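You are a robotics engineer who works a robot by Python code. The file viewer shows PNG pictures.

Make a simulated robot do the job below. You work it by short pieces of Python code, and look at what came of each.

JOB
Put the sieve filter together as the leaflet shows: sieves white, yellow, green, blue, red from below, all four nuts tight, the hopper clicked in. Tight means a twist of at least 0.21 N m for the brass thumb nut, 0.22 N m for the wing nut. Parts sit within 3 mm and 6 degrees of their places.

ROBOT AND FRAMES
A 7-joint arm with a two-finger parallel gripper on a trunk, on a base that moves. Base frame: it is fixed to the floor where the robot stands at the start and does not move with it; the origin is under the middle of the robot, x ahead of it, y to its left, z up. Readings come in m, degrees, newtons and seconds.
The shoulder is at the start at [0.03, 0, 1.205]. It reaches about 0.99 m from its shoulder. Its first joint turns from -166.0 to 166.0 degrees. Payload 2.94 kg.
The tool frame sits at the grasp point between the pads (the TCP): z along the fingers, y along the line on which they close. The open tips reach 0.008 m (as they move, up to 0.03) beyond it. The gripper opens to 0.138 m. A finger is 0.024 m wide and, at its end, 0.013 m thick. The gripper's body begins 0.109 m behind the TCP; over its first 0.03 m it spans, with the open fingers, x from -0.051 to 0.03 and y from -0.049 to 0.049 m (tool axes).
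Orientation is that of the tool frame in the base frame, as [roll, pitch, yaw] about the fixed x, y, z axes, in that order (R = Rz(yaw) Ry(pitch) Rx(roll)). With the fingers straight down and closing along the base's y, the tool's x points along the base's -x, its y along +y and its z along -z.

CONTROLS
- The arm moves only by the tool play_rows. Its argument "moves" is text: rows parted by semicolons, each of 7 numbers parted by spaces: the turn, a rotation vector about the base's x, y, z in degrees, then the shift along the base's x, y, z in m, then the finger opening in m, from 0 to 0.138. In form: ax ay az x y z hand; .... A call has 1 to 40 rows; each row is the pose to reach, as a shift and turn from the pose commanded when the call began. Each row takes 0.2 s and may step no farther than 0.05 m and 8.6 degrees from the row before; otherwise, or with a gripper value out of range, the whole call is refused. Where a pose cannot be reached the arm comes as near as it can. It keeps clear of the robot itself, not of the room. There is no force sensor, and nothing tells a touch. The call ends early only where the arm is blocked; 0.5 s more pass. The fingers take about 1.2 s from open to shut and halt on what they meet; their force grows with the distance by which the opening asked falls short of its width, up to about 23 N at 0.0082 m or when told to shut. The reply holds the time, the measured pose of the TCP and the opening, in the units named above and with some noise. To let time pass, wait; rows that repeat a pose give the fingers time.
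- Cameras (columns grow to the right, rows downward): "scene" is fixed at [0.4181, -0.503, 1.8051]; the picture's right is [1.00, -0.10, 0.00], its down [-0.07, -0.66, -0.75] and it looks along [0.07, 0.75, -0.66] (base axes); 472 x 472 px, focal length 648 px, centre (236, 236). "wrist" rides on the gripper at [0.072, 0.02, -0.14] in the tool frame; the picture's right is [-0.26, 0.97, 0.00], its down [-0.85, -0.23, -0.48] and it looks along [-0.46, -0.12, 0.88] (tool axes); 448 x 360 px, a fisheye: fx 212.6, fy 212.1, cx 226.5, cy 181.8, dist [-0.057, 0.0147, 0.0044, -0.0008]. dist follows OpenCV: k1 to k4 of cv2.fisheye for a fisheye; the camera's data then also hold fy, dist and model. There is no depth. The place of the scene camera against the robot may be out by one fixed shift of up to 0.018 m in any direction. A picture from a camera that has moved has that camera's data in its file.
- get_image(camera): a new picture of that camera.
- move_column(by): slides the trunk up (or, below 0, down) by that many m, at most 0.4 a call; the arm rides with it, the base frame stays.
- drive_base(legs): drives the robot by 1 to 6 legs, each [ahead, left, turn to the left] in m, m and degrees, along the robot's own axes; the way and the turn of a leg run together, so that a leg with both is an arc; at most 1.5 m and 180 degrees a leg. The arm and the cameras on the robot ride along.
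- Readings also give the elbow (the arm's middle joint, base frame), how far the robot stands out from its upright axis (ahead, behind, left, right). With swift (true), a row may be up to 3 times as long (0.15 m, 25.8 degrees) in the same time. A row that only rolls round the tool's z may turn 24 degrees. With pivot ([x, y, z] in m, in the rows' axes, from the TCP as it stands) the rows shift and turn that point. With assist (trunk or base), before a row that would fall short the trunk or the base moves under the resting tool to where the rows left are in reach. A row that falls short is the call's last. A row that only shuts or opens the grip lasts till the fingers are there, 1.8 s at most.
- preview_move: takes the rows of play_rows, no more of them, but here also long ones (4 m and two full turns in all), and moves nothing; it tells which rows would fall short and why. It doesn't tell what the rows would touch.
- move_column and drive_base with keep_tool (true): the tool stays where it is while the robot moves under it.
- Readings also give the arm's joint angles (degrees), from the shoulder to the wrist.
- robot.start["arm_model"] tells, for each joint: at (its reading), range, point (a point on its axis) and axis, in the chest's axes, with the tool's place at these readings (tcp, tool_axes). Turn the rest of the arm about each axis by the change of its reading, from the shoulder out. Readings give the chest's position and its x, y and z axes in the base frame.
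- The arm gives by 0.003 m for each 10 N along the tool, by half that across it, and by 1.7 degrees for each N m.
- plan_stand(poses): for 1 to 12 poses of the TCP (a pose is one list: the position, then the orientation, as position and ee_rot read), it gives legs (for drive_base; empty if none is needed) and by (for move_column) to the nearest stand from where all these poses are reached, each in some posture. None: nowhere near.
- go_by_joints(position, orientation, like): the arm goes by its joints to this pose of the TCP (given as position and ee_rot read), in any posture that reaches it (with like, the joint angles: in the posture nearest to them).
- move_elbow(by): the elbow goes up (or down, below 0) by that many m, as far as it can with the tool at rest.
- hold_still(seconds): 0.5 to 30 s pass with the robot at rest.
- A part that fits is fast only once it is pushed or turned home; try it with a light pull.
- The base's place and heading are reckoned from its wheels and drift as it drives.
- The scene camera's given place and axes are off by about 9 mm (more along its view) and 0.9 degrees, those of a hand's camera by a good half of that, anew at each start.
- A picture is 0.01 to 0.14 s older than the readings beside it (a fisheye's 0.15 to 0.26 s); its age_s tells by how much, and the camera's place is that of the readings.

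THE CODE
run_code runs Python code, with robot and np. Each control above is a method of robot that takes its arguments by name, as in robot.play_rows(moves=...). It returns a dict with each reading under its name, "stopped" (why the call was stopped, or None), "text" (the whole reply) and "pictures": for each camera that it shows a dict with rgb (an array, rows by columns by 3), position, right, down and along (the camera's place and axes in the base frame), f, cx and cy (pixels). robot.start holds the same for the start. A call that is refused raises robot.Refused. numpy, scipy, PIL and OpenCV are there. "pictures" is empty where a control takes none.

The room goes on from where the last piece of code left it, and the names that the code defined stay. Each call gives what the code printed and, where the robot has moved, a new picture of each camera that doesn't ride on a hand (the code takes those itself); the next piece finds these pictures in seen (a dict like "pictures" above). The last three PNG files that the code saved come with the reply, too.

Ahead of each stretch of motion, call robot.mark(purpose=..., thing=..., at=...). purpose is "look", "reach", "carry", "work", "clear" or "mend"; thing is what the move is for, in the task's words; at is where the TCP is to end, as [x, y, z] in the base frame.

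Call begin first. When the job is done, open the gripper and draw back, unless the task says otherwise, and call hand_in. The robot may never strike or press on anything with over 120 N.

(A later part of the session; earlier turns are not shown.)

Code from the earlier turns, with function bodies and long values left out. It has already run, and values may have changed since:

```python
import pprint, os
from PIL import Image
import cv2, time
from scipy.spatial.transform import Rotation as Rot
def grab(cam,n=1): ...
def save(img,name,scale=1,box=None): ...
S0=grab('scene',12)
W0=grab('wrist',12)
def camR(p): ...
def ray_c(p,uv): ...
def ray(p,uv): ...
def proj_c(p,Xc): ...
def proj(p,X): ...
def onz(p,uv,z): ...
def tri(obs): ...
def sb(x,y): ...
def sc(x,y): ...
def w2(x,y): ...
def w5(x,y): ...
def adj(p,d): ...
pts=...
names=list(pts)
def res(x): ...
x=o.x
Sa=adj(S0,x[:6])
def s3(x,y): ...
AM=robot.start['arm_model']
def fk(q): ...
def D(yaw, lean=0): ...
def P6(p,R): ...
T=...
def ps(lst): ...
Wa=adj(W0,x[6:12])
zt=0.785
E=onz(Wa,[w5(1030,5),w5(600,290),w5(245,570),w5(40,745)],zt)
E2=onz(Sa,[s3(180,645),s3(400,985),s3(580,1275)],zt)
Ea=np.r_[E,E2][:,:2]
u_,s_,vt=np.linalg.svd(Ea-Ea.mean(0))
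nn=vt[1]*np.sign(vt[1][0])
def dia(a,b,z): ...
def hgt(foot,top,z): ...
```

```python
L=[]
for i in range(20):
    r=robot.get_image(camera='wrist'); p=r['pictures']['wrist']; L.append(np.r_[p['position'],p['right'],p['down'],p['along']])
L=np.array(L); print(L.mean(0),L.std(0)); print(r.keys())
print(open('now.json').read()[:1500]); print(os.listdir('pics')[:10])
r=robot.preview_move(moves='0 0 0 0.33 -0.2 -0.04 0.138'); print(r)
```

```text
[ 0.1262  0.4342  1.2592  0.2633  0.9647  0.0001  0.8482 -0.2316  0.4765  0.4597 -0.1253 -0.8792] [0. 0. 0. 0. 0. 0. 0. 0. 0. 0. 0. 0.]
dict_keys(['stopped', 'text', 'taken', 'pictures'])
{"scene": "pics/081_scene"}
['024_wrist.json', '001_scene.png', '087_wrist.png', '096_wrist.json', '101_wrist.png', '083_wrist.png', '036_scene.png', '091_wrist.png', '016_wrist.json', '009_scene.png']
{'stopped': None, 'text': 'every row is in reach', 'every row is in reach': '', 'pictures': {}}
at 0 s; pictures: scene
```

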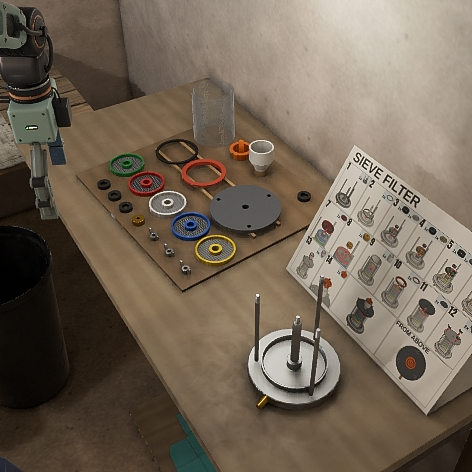

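```python
from scipy.spatial.transform import Slerp
ST=dict(p=np.array([0.2005,0.4143,1.1191]),R=D(0),g=0.138,last=None)
def mkrows(wps,v=0.22,w=40,blend=0.04,ease=True):
    # wps: (position, rotation or None, opening or None[, speed of the leg])
    P=[ST['p']];Rs=[ST['R']];G=[ST['g']];V=[]
    for a in wps:
        P.append(np.array(a[0],float) if a[0] is not None else P[-1]); Rs.append(a[1] if len(a)>1 and a[1] is not None else Rs[-1])
        G.append(a[2] if len(a)>2 and a[2] is not None else G[-1]); V.append(a[3] if len(a)>3 else v)
    n=len(wps); P=np.array(P); G=np.array(G); sl=Slerp(np.arange(n+1),Rot.concatenate(Rs))
    u=np.linspace(0,n,400*n+1); X=np.stack([np.interp(u,np.arange(n+1),P[:,k]) for k in range(3)],1)
    Ls=np.linalg.norm(np.diff(P,axis=0),axis=1)
    for i in range(1,n):
        b=blend[i-1] if np.ndim(blend) else blend
        if min(Ls[i-1],Ls[i])<1e-4 or b<=0: continue
        a0=min(b/Ls[i-1],.49); a1=min(b/Ls[i],.49)
        A=P[i]+(P[i-1]-P[i])*a0; B=P[i]+(P[i+1]-P[i])*a1
        m=(u>=i-a0)&(u<=i+a1); t=np.where(u[m]<i,.5*(u[m]-i+a0)/a0,.5+.5*(u[m]-i)/a1)[:,None]
        X[m]=(1-t)**2*A+2*t*(1-t)*P[i]+t**2*B
    RR=sl(u); gg=np.interp(u,np.arange(n+1),G); seg=np.minimum(u[:-1].astype(int),n-1)
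    dt=np.maximum.reduce([np.linalg.norm(np.diff(X,axis=0),axis=1)/np.array(V)[seg],np.degrees((RR[1:]*RR[:-1].inv()).magnitude())/w,np.abs(np.diff(gg))/0.11])+1e-9
    s=np.r_[0,np.cumsum(dt)]; Tt=s[-1]
    N=max(1,int(np.ceil(Tt/0.2-1e-3))+(1 if ease and Tt>0.4 else 0))
    wt=np.ones(N)
    if ease and N>=4: wt[0]=wt[-1]=0.5
    ss=np.cumsum(wt)/wt.sum()*Tt; ui=np.clip(np.interp(ss,s,u),0,n); ui[-1]=n
    return [(np.array([np.interp(a,u,X[:,k]) for k in range(3)]),sl(a),float(np.interp(a,u,gg))) for a in ui]
def txt(rows):
    return '; '.join(' '.join('%.5f'%v for v in list(np.degrees((R*ST['R'].inv()).as_rotvec()))+list(p-ST['p'])+[min(max(g,0),.138)]) for p,R,g in rows)
def meas(r): return np.array(r['position']),Rot.from_euler('xyz',r['ee_rot'],degrees=True)
def play(rows,quiet=False,**kw):
    while rows:
        part,rows=rows[:40],rows[40:]
        r=robot.play_rows(moves=txt(part),**kw); ST['last']=r
        ST['p'],ST['R'],ST['g']=part[-1]
        p,R=meas(r); e=np.degrees((R*ST['R'].inv()).as_rotvec())
        if not quiet or r['stopped']: print('t',r['t'],'rows',len(part),'p',p,'dp mm',((p-ST['p'])*1e3).round(1),'dR',e.round(2),'gap',r['finger_gap'],'q',r['joint angles'],'chest',r['chest position'][2],'stop',r['stopped'])
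        if r['stopped']: print(r['text']); break
    return r
def go(wps,**kw): return play(mkrows(wps,**kw))
def pv(wps,**kw):
    rows=mkrows(wps,**kw)
    if len(rows)>40: rows=[rows[i] for i in np.linspace(0,len(rows)-1,40).round().astype(int)]
    t=robot.preview_move(moves=txt(rows))['text']; print(len(rows),t); return t.startswith('every row')
def mark(purpose,thing,at): robot.mark(purpose=purpose,thing=thing,at=[round(float(a),4) for a in at])
IM={'W0':W0}; W0['stand']=0; STAND=0; W0['gap']=.138
def look(name,n=10):
    grab('wrist',1); p=grab('wrist',n); p['stand']=STAND; p['cp']=ST['p'].copy(); p['cR']=ST['R']; p['read']=ST['last']; p['gap']=ST['last']['finger_gap']; IM[name]=p
    print(name,'cam in cmd tool',ST['R'].inv().apply(p['position']-ST['p']),ST['R'].inv().apply(p['along']),ST['R'].inv().apply(p['right']))
    return p
wp=[([.60,.225,1.05],D(25,8),.138)]
if pv(wp):
    mark('look','filter base and leaflet',wp[-1][0]); r=go(wp); print(r['text'])
    p=look('A'); save(p['avg'],'a.png',3)
```

```text
12 every row is in reach
t 2.9 rows 12 p [0.5999 0.2241 1.0501] dp mm [-0.1 -0.9  0.1] dR [-0.17  0.14  0.19] gap 0.1377 q [-2.7, 42.6, 29.6, 80.0, -23.7, 55.4, 11.4] chest 1.2042 stop None
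t: 2.9
position: [0.5999, 0.2241, 1.0501]
ee_rot: [-179.9, 7.8, -154.8]
finger_gap: 0.1377
joint angles: [-2.7, 42.6, 29.6, 80.0, -23.7, 55.4, 11.4]
elbow: [0.293, 0.0291, 1.4505]
joints allow a turn about the tool's z of: [210.0, -200.0]
trunk travel left (down, up): [-0.425, 0.029]
robot x, y, heading: [-0.0022, 0.0016, -0.1]
stands out: [0.647, 0.283, 0.308, 0.283]
chest position: [0.0013, -0.0013, 1.2042]
chest axes: [[1.0, 0.0, 0.0], [0.0, 1.0, 0.0], [0.0, 0.0, 1.0]]
A cam in cmd tool [ 0.0718  0.0204 -0.1398] [-0.4562 -0.1228  0.8814] [-0.2584  0.966   0.0009]
at 3 s; pictures: scene, a.png
```

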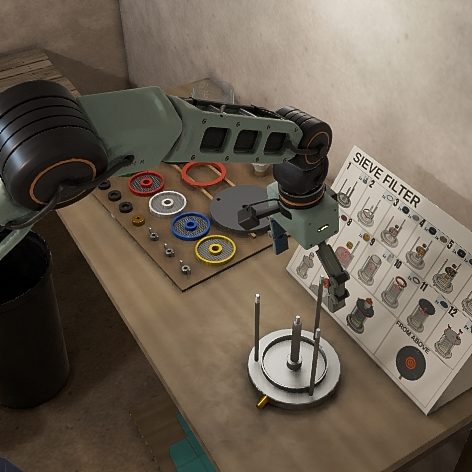

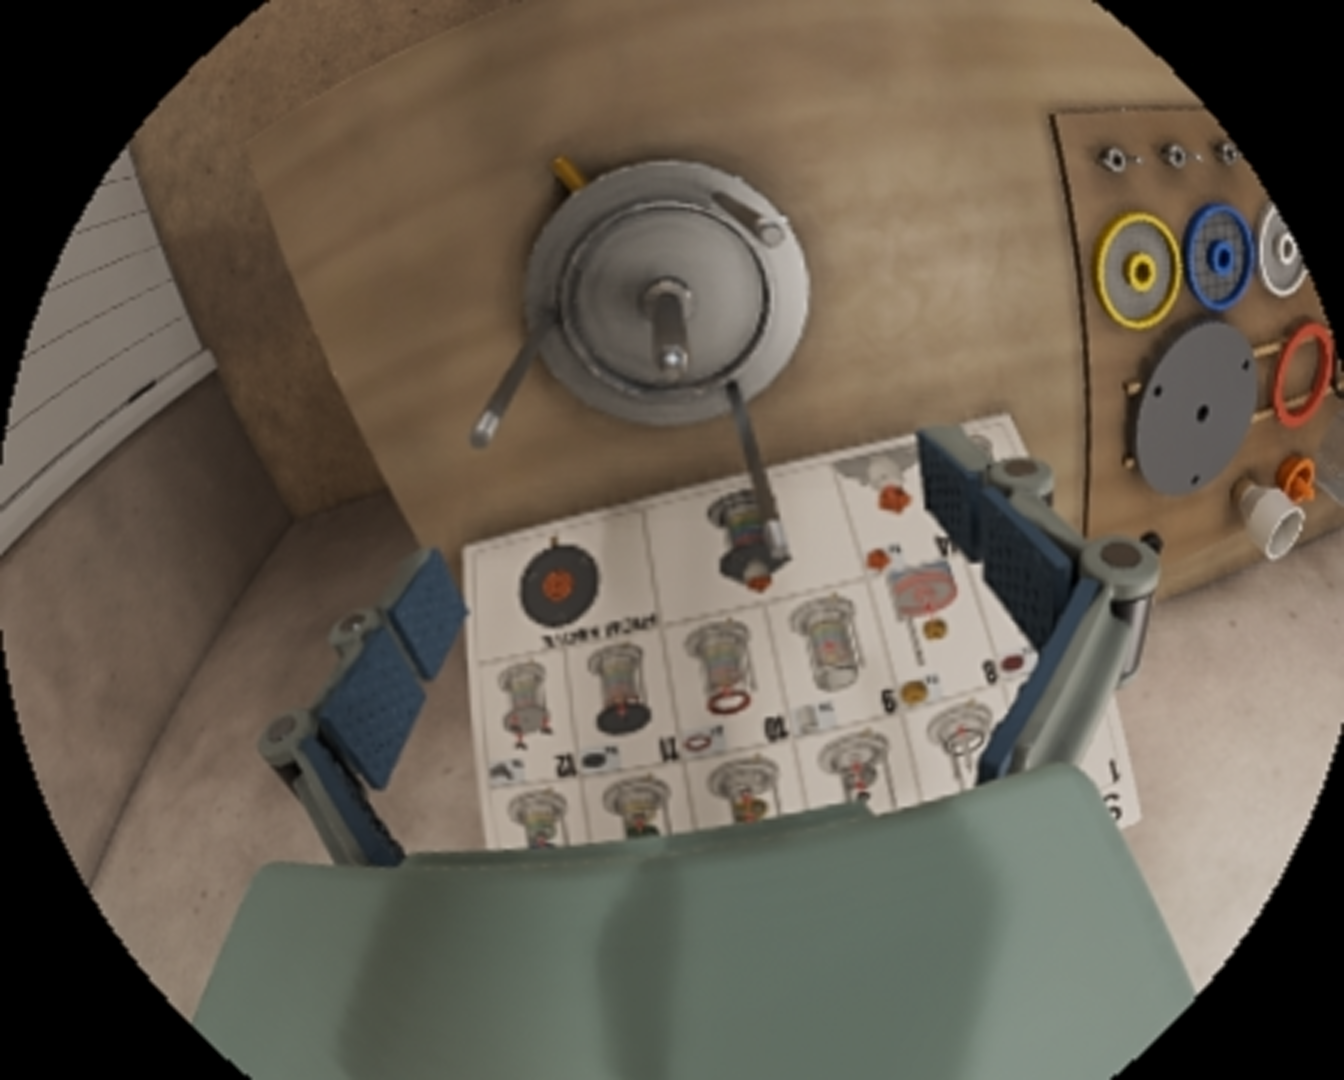

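```python
A=IM['A']
def w3(x,y): return np.array([(x+.5)/3-.5,(y+.5)/3-.5])
def sa(x,y): return np.array([280+(x+.5)/6-.5,140+(y+.5)/6-.5])
for k,a,b in [('TL',sa(447,30),w3(1140,820)),('BL',sa(35,772),w3(1006,414)),('BR',sa(882,1652),w3(462,548)),('dot',sa(783,1337),w3(558,584)),('brass',sa(518,583),w3(914,692)),
  ('rod1',sc(220,240),w3(770,232)),('rod2',sc(708,517),w3(481,436)),('rod3',sc(738,95),w3(780,556)),('post',sc(542,412),w3(675,358)),('lidc',sb(1052,820),w3(1203,413)),('yel',sb(873,1069),w3(1142,271))]:
    print(k,*tri([(Sa,a),(A,b)]))
save(A['avg'],'a.png',9,(145,40,280,195)); save(A['avg'],'b.png',9,(335,25,448,195)); save(A['avg'][::-1,::-1],'c.png',7,(65,70,305,230))
```

```text
TL [0.7749 0.5635 1.0504] [array([-1.2, -1.5]), array([-1.7, -0.1])]
BL [0.6399 0.5157 0.7526] [array([-0.6,  0.5]), array([0.1, 0.8])]
BR [0.8243 0.0971 0.7765] [array([-0.9,  0.8]), array([0.2, 0.8])]
dot [0.813  0.1816 0.8195] [array([-0.8,  0.9]), array([0.3, 1. ])]
brass [0.7796 0.417  0.9265] [array([ 0.1, -0.5]), array([-0.4, -0.4])]
rod1 [0.5325 0.2448 0.9723] [array([-2.5,  0.2]), array([-1.2,  4. ])]
rod2 [0.6224 0.1574 0.9698] [array([-2. ,  1.2]), array([0.4, 3.3])]
rod3 [0.659  0.2826 0.9642] [array([ 0.1, -0.2]), array([-0.1, -0.3])]
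post [0.601  0.2283 0.9224] [array([-3.3,  1.5]), array([-0. ,  4.9])]
lidc [0.5457 0.5189 0.9409] [array([-1.5,  0.9]), array([-0.1,  2.1])]
yel [0.482  0.5246 0.8323] [array([-1.1, -1.7]), array([-1.9,  0.1])]
at 3 s; pictures: a.png, b.png, c.png
```

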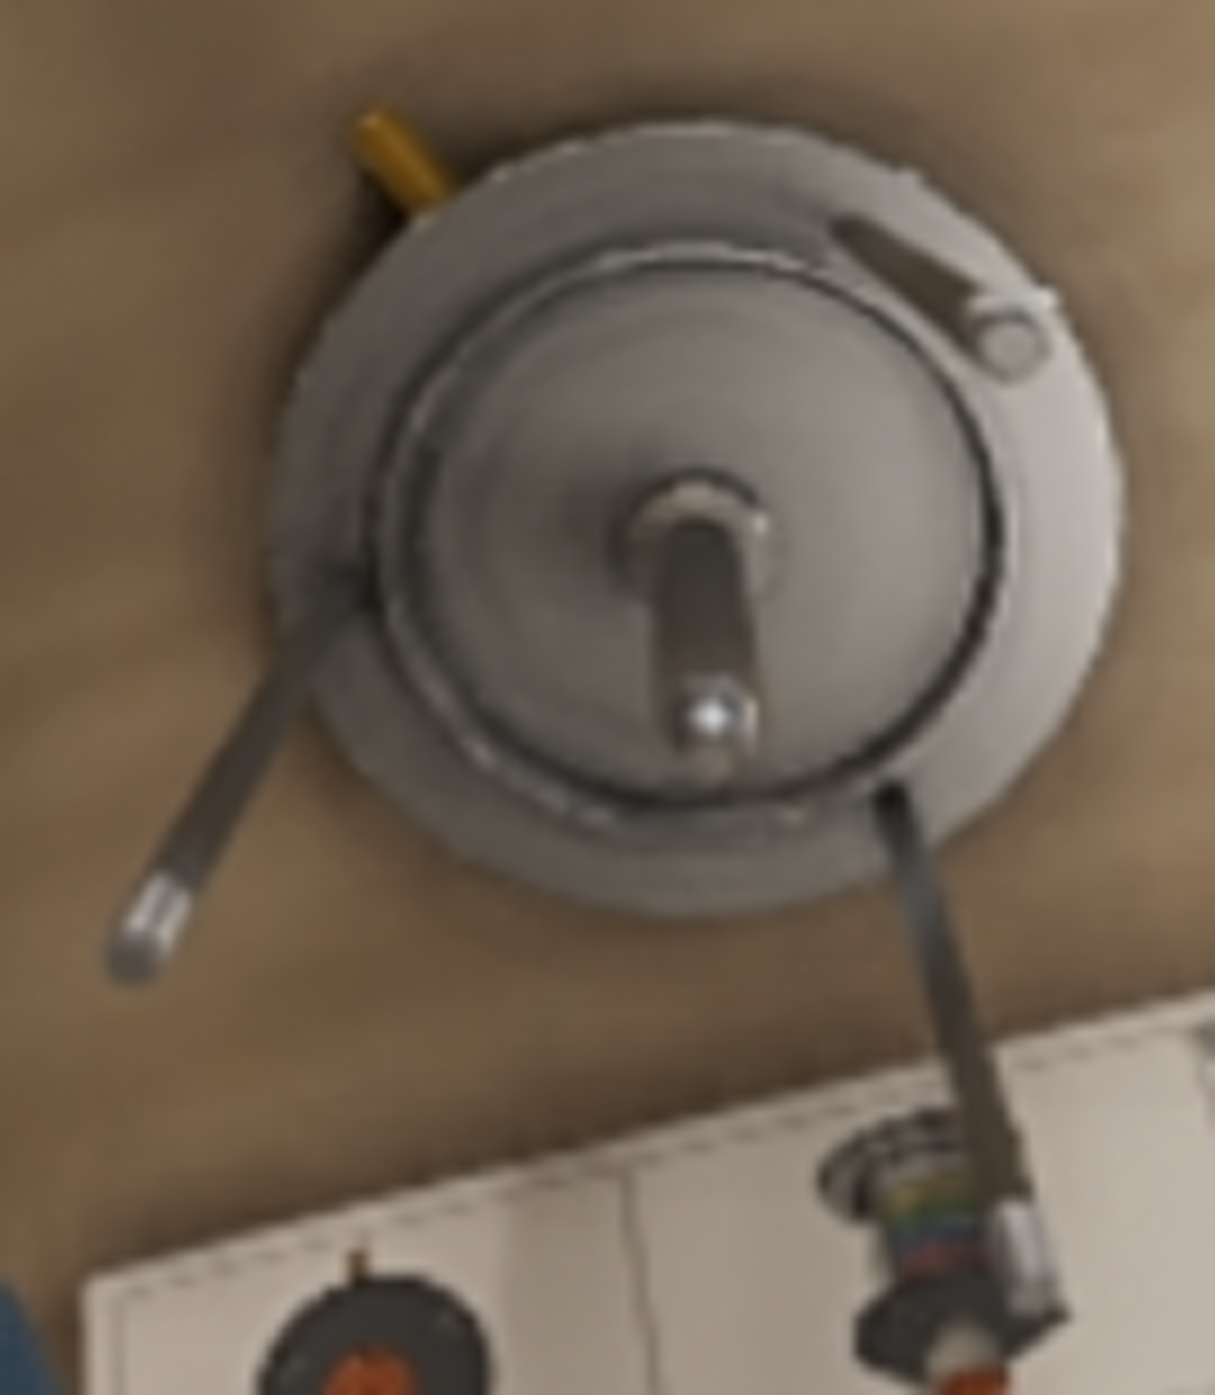

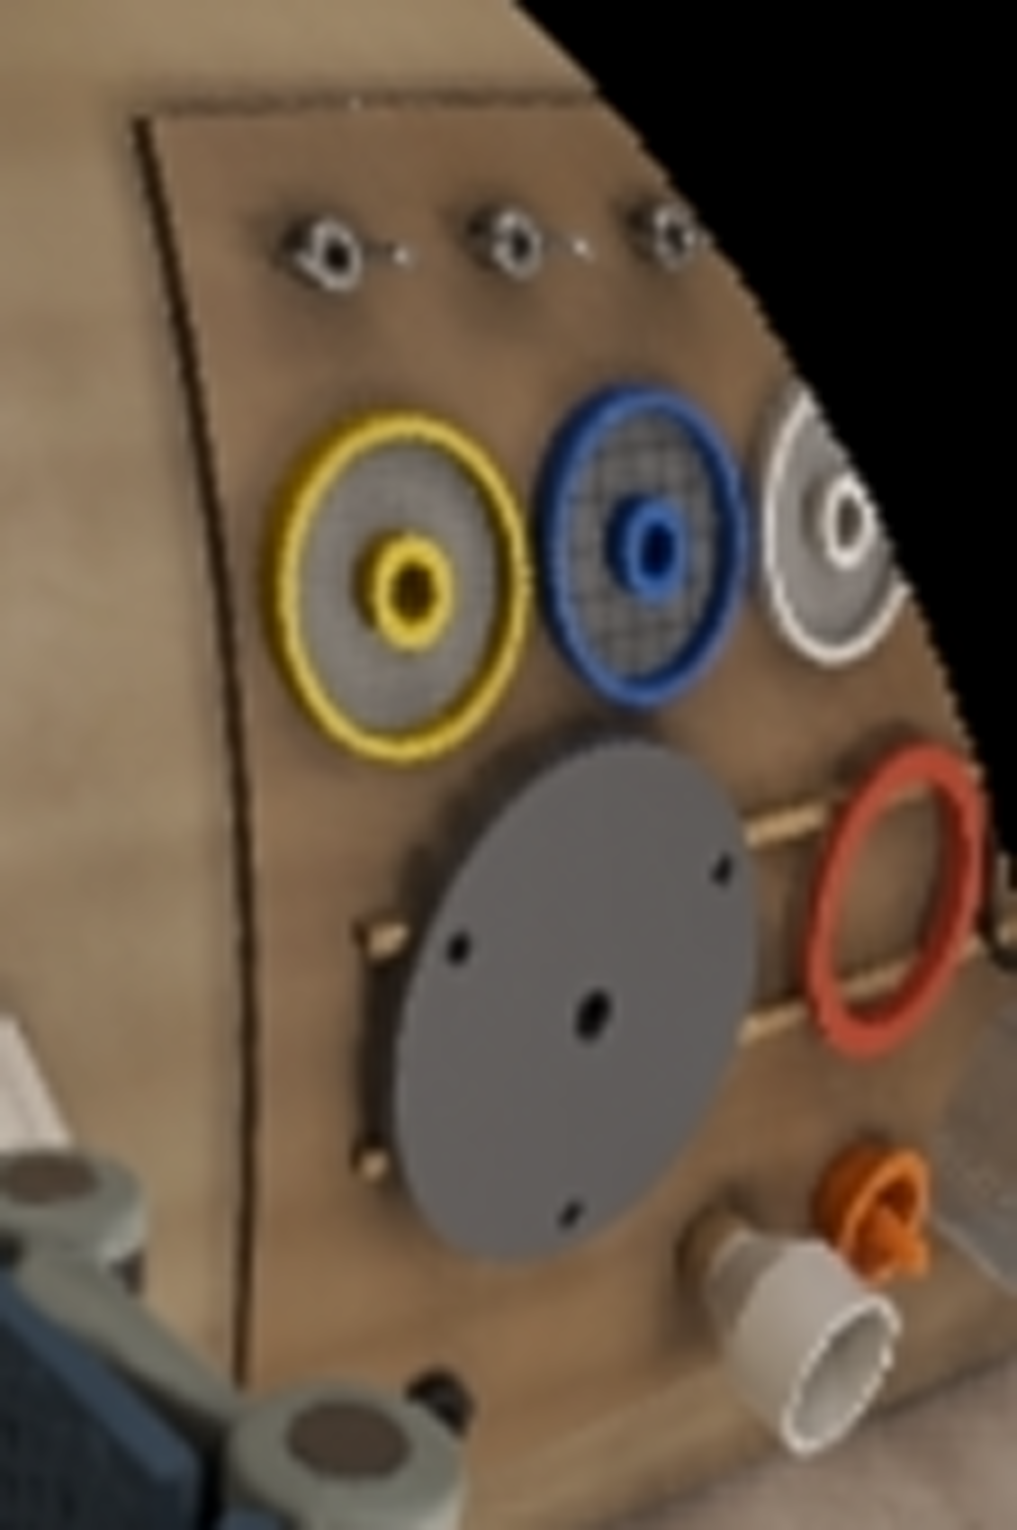

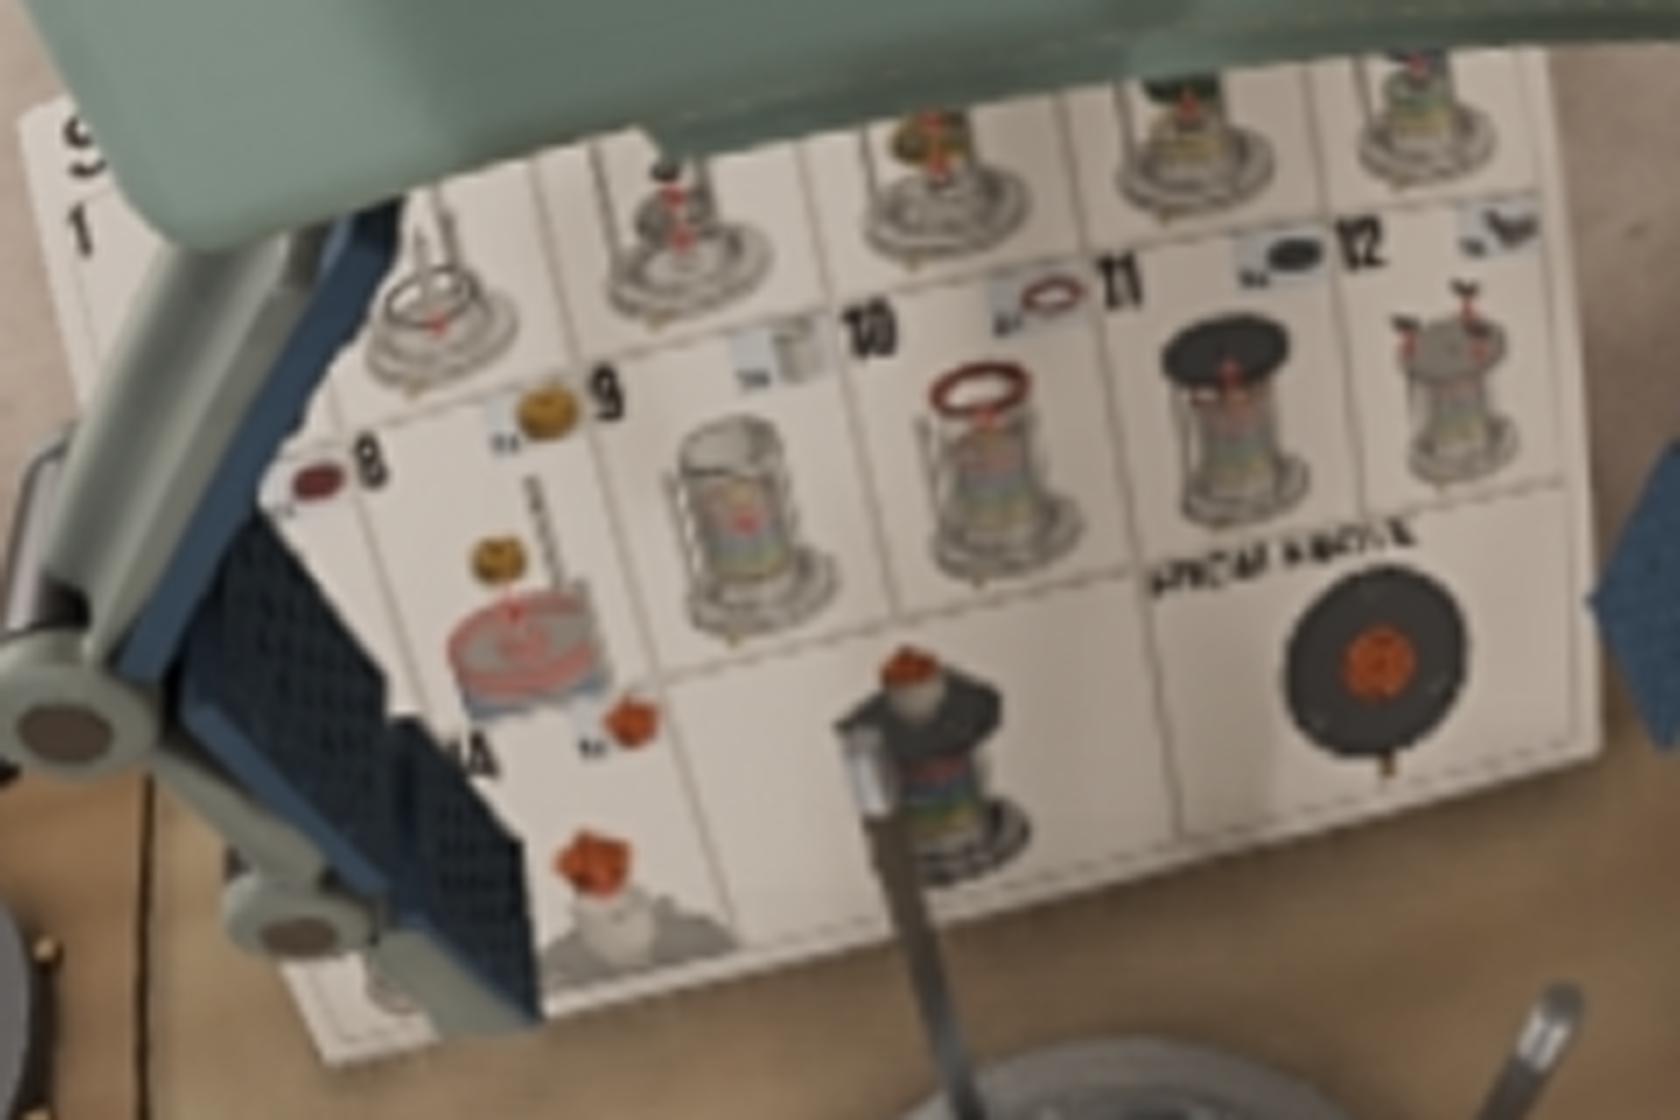

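```python
print(os.cpu_count())
def wa(x,y): return np.array([145+(x+.5)/9-.5,40+(y+.5)/9-.5])
def wb(x,y): return np.array([335+(x+.5)/9-.5,25+(y+.5)/9-.5])
IM['S0']=S0; S0['stand']=0
class BA:
    def __init__(s): s.v={}; s.pr={}; s.terms=[]
    def var(s,k,val,sd=None,mu=None):
        val=np.atleast_1d(np.array(val,float))
        if k not in s.v: s.v[k]=val
        if sd is not None: s.pr[k]=(val.copy() if mu is None else np.atleast_1d(mu),np.ones(len(val))*sd)
    def solve(s,free=None,loss='soft_l1',cov=True):
        ks=[k for k in s.v if free is None or k in free]; ix={}; n=0
        for k in ks: ix[k]=slice(n,n+len(s.v[k])); n+=len(s.v[k])
        terms=[(f,d) for f,d in s.terms if any(k in ix for k in d)]
        for k in ks:
            if k in s.pr: terms.append(((lambda v,k=k:(v[k]-s.pr[k][0])/s.pr[k][1]),[k,'prior']))
        v=dict(s.v); lam=1e-4
        for it in range(15):
            H=np.zeros((n,n)); g=np.zeros(n); cost=0
            for f,d in terms:
                r=f(v); w=np.ones(len(r)) if 'prior' in d else 1/(1+(r/2.5)**2); cols=[]; J=[]
                for k in d:
                    if k in ix:
                        o_=v[k]
                        for j in range(len(o_)):
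                            a=o_.copy(); a[j]+=1e-6; v[k]=a; J.append((f(v)-r)/1e-6); cols.append(ix[k].start+j)
                        v[k]=o_
                J=np.array(J); H[np.ix_(cols,cols)]+=(J*w)@J.T; g[cols]+=(J*w)@r; cost+=(w*r*r).sum()
            dx=-np.linalg.solve(H+np.eye(n)*1e-3,g)
            for k in ks: v[k]=v[k]+dx[ix[k]]
            if np.abs(dx).max()<2e-6: break
        s.v=v; C=np.linalg.inv(H+np.eye(n)*1e-3); s.sd={k:np.sqrt(np.diag(C))[ix[k]] for k in ks}; s.cost=cost; return cost
B=BA()
d2r=np.pi/180
B.var('scene',np.zeros(6),np.r_[.007,.007,.012,[.8*d2r]*3]); B.var('he',np.zeros(6),np.r_[[.004]*3,[.5*d2r]*3])
def cam(name,v=None):
    v=B.v if v is None else v; p=IM[name]
    if p.get('model')!='fisheye': return adj(p,v['scene'])
    q={k:p[k] for k in('f','fy','cx','cy','dist','model')}; R=camR(p); pos=p['position']
    he=v['he']; pos=pos+R@he[:3]; R=R@cv2.Rodrigues(he[3:])[0]
    if 'n_'+name in v:
        d=v['n_'+name]; dR=cv2.Rodrigues(d[3:])[0]; tcp=p.get('cp',np.array([0.2005,0.4143,1.1191])); pos=tcp+dR@(pos-tcp)+d[:3]; R=dR@R
    if 'st%d'%p['stand'] in v:
        d=v['st%d'%p['stand']]; dR=cv2.Rodrigues(np.array([0,0,d[2]]))[0]; c=np.array([.5,.5,0]); pos=c+dR@(pos-c)+np.r_[d[:2],0]; R=dR@R
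    q['position']=pos; q['right'],q['down'],q['along']=R.T; return q
def deps(name):
    if IM[name].get('model')!='fisheye': return ['scene']
    B.var('n_'+name,np.zeros(6),np.r_[[.0005]*3,[.12*d2r]*3]); return ['he','n_'+name,'st%d'%IM[name]['stand']]
def obs(name,xy,z,uv,sd=.35):
    uv=np.array(uv); B.terms.append((lambda v:(proj(cam(name,v),np.r_[v[xy],v[z]])[0]-uv)/sd,deps(name)+[xy,z]))
zmap={0:'z_hub',1:'z_brass',2:'z_sp',3:'z_wing',4:'z_tray',5:'z_spout',6:'z_lid',7:'z_hop'}
for i,k in enumerate(names):
    if k in('leaf','spout','tc2'): continue
    B.var(k,x[20+2*i:22+2*i]); B.var(zmap[pts[k][2]],x[12+pts[k][2]])
    obs('S0',k,zmap[pts[k][2]],pts[k][0]); obs('W0',k,zmap[pts[k][2]],pts[k][1])
for k,z,uv in [('yellow','z_hub',wb(413,590)),('white','z_hub',wb(848,521)),('w3','z_wing',wb(337,257)),('w2','z_wing',wb(519,243)),('tc','z_tray',wb(146,120)),('lidh','z_lid',wb(459,947)),('lidc','z_lid',wb(593,1015)),('hop','z_hop',wb(840,1372))]: obs('A',k,z,uv)
for k,z,a,b in [('blue','z_hub',sb(725,925),wb(657,549)),('lidh2','z_lid',sb(891,775),wb(723,871)),('lidh3','z_lid',sb(1193,753),wb(570,1214)),('w1','z_wing',sb(501,989),wb(678,236))]:
    B.var(k,onz(Sa,a,B.v[z][0])[0,:2]); obs('S0',k,z,a); obs('A',k,z,b)
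B.var('z_rod',.98);B.var('z_post',.94);B.var('z_base',.805)
for k,z,a,b in [('rod1','z_rod',sc(220,240),wa(1011,345)),('rod2','z_rod',sc(708,517),wa(133,957)),('rod3','z_rod',sc(738,95),wa(1033,1288)),('asm','z_post',sc(542,412),wa(712,718)),('rod1','z_base',sc(212,762),wa(846,230)),('rod2','z_base',sc(648,1036),wa(352,583))]:
    B.var(k,onz(Sa,a,B.v[z][0])[0,:2]); obs('S0',k,z,a,.5); obs('A',k,z,b,.5)
obs('A','rod3','z_base',wa(890,797),.5)
print(B.solve())
for k in B.v: print(k,B.v[k],B.sd[k])
for f,d in B.terms:
    r=f(B.v)
    if np.abs(r).max()>2: print(d,r)
```

```text
2
37.220063636236404
scene [ 0.0009  0.0072  0.0245 -0.0133 -0.0033  0.0093] [0.0048 0.0045 0.0069 0.0032 0.003  0.0035]
he [-0.0016 -0.0007 -0.0045  0.0007  0.0053 -0.0058] [0.0033 0.0033 0.0035 0.0033 0.0031 0.0037]
yellow [0.4722 0.5473] [0.0029 0.003 ]
z_hub [0.815] [0.005]
n_W0 [-0.      0.0001  0.0001  0.0008 -0.0006  0.0006] [0.0005 0.0005 0.0005 0.0019 0.0019 0.0019]
white [0.3722 0.7195] [0.003  0.0031]
red [0.3221 0.8062] [0.0032 0.0034]
green [0.2719 0.8923] [0.0034 0.0037]
brass [0.3036 0.668 ] [0.0032 0.0032]
z_brass [0.8157] [0.0051]
sp1 [0.2171 0.8167] [0.0035 0.0037]
z_sp [0.8114] [0.0052]
sp2 [0.2448 0.7686] [0.0034 0.0035]
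sp3 [0.2727 0.7207] [0.0033 0.0033]
w3 [0.4049 0.4938] [0.0031 0.003 ]
z_wing [0.8145] [0.0047]
w2 [0.3719 0.5499] [0.0031 0.003 ]
tc [0.3951 0.4444] [0.0031 0.0032]
z_tray [0.798] [0.0048]
lidh [0.5528 0.6032] [0.0027 0.0031]
z_lid [0.8226] [0.0051]
lidc [0.5526 0.6727] [0.0027 0.0031]
hop [0.6088 0.8234] [0.0027 0.0037]
z_hop [0.8827] [0.0053]
n_A [ 0.     -0.0001 -0.0001 -0.0008  0.0002 -0.0002] [0.0005 0.0005 0.0005 0.0018 0.002  0.0019]
blue [0.4226 0.6334] [0.003  0.0031]
lidh2 [0.4928 0.7074] [0.0028 0.0034]
lidh3 [0.6126 0.7076] [0.0027 0.0034]
w1 [0.3379 0.6074] [0.0032 0.0032]
z_rod [0.9852] [0.0042]
z_post [0.9438] [0.0047]
z_base [0.8096] [0.0051]
rod1 [0.5245 0.2416] [0.003  0.0034]
rod2 [0.6106 0.1576] [0.0032 0.0036]
rod3 [0.6403 0.2736] [0.0031 0.0033]
asm [0.5887 0.2235] [0.0032 0.0035]
['scene', 'asm', 'z_post'] [-2.6578  0.6629]
['he', 'n_A', 'st0', 'asm', 'z_post'] [0.0177 4.713 ]
at 3 s; pictures: none, as the robot has not moved
```

```python
B.terms=[t for t in B.terms if not('n_A' in t[1] and 'z_post' in t[1])]
mark('reach','O-ring',[.575,.575,1.05])
r=robot.drive_base(legs=[[-0.025,0.35,0]]); print(r['text']); ST['last']=r
ST['p'],ST['R']=meas(r); STAND=1
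p=look('B'); save(p['avg'],'a.png',3)
```

```text
t: 6.7
position: [0.5742, 0.5735, 1.0494]
ee_rot: [-180.0, 7.9, -154.8]
finger_gap: 0.1377
joint angles: [-2.7, 42.5, 29.5, 80.2, -23.8, 55.2, 11.6]
elbow: [0.265, 0.3764, 1.4482]
trunk travel left (down, up): [-0.425, 0.029]
robot x, y, heading: [-0.0284, 0.3494, -0.0]
stands out: [0.647, 0.283, 0.308, 0.283]
chest position: [-0.0252, 0.3456, 1.2041]
chest axes: [[1.0, 0.0027, 0.0], [-0.0027, 1.0, -0.0002], [0.0, 0.0002, 1.0]]
B cam in cmd tool [ 0.0733  0.0207 -0.1405] [-0.4599 -0.1274  0.8788] [-0.2616  0.9651  0.0031]
at 7 s; pictures: scene, a.png
```

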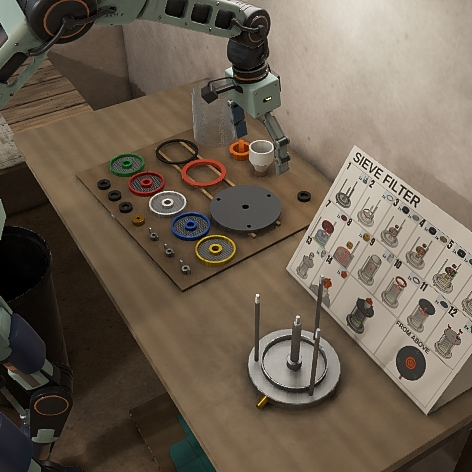

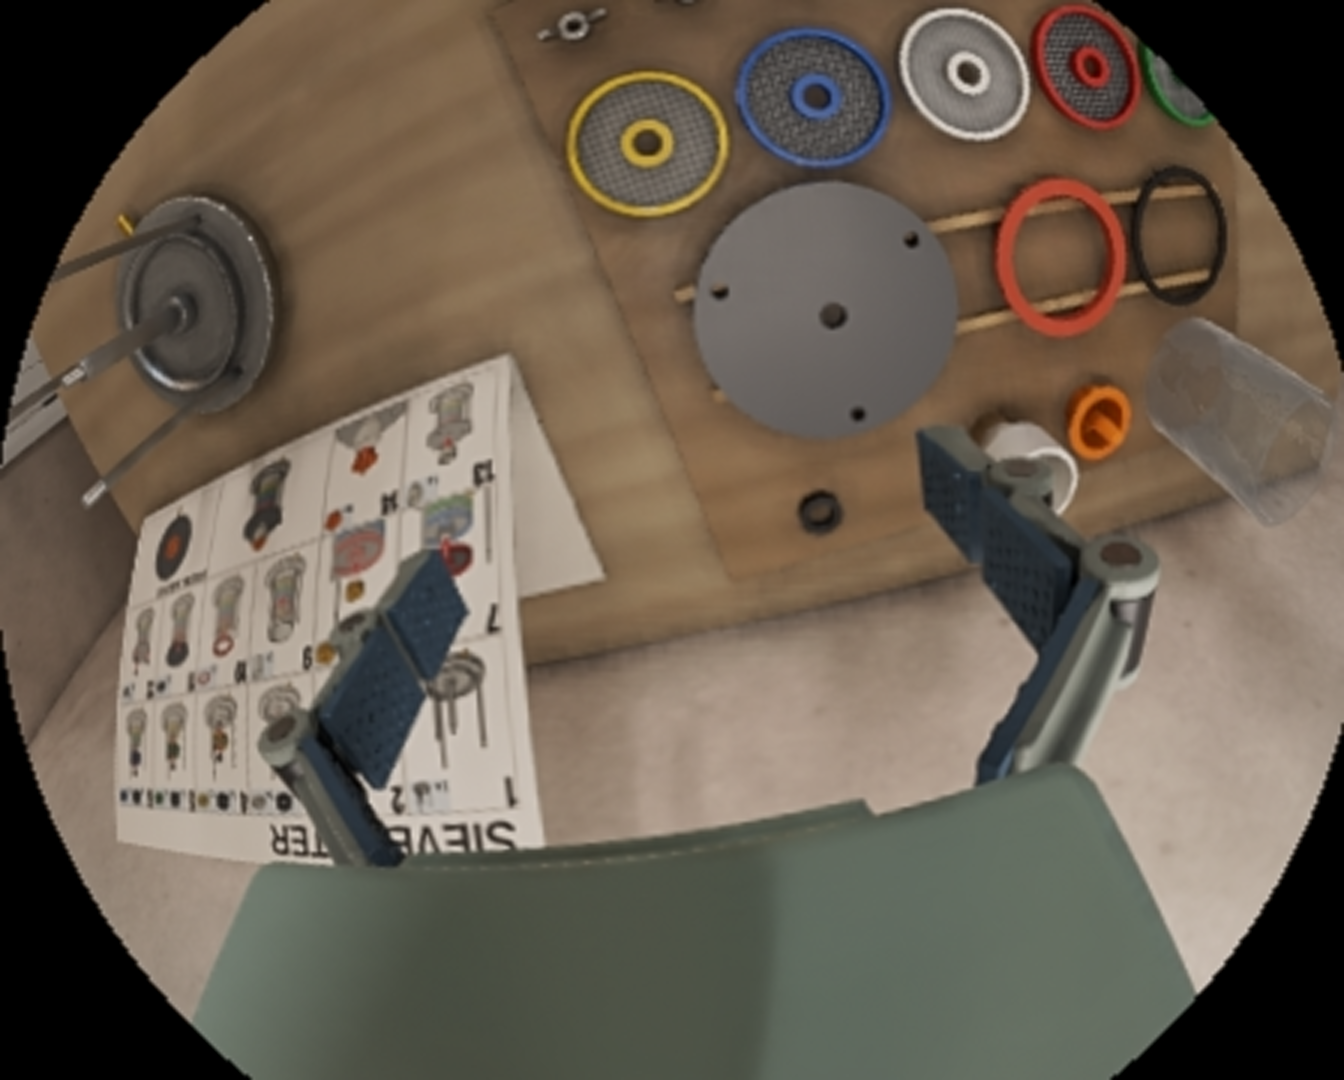

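```python
def zoom(name,box,s,fn,over=None,img=None,gain=1.0):
    p=IM[name]; a=(p['avg'] if img is None else img)[box[1]:box[3],box[0]:box[2]]
    a=np.clip(cv2.resize(a.astype(np.float32),None,fx=s,fy=s,interpolation=cv2.INTER_CUBIC)*gain,0,255).astype(np.uint8).copy()
    if over is not None:
        for o_ in over:
            uv,col=o_ if isinstance(o_,tuple) else (o_,(0,255,255))
            for q in np.atleast_2d(uv):
                if np.isfinite(q).all(): cv2.circle(a,(int(round(((q[0]-box[0]+.5)*s-.5)*8)),int(round(((q[1]-box[1]+.5)*s-.5)*8))),10,col,-1,cv2.LINE_AA,3)
    Image.fromarray(a).save(fn); ZZ[fn]=(box[0],box[1],s)
ZZ={}
def Z(fn,x,y): b=ZZ[fn+'.png']; return np.array([b[0]+(x+.5)/b[2]-.5,b[1]+(y+.5)/b[2]-.5])
zoom('B',(170,0,330,190),8,'a.png'); zoom('B',(300,0,448,190),8,'b.png'); zoom('B',(0,55,110,180),10,'c.png')
```

```text
at 7 s; pictures: a.png, b.png, c.png
```

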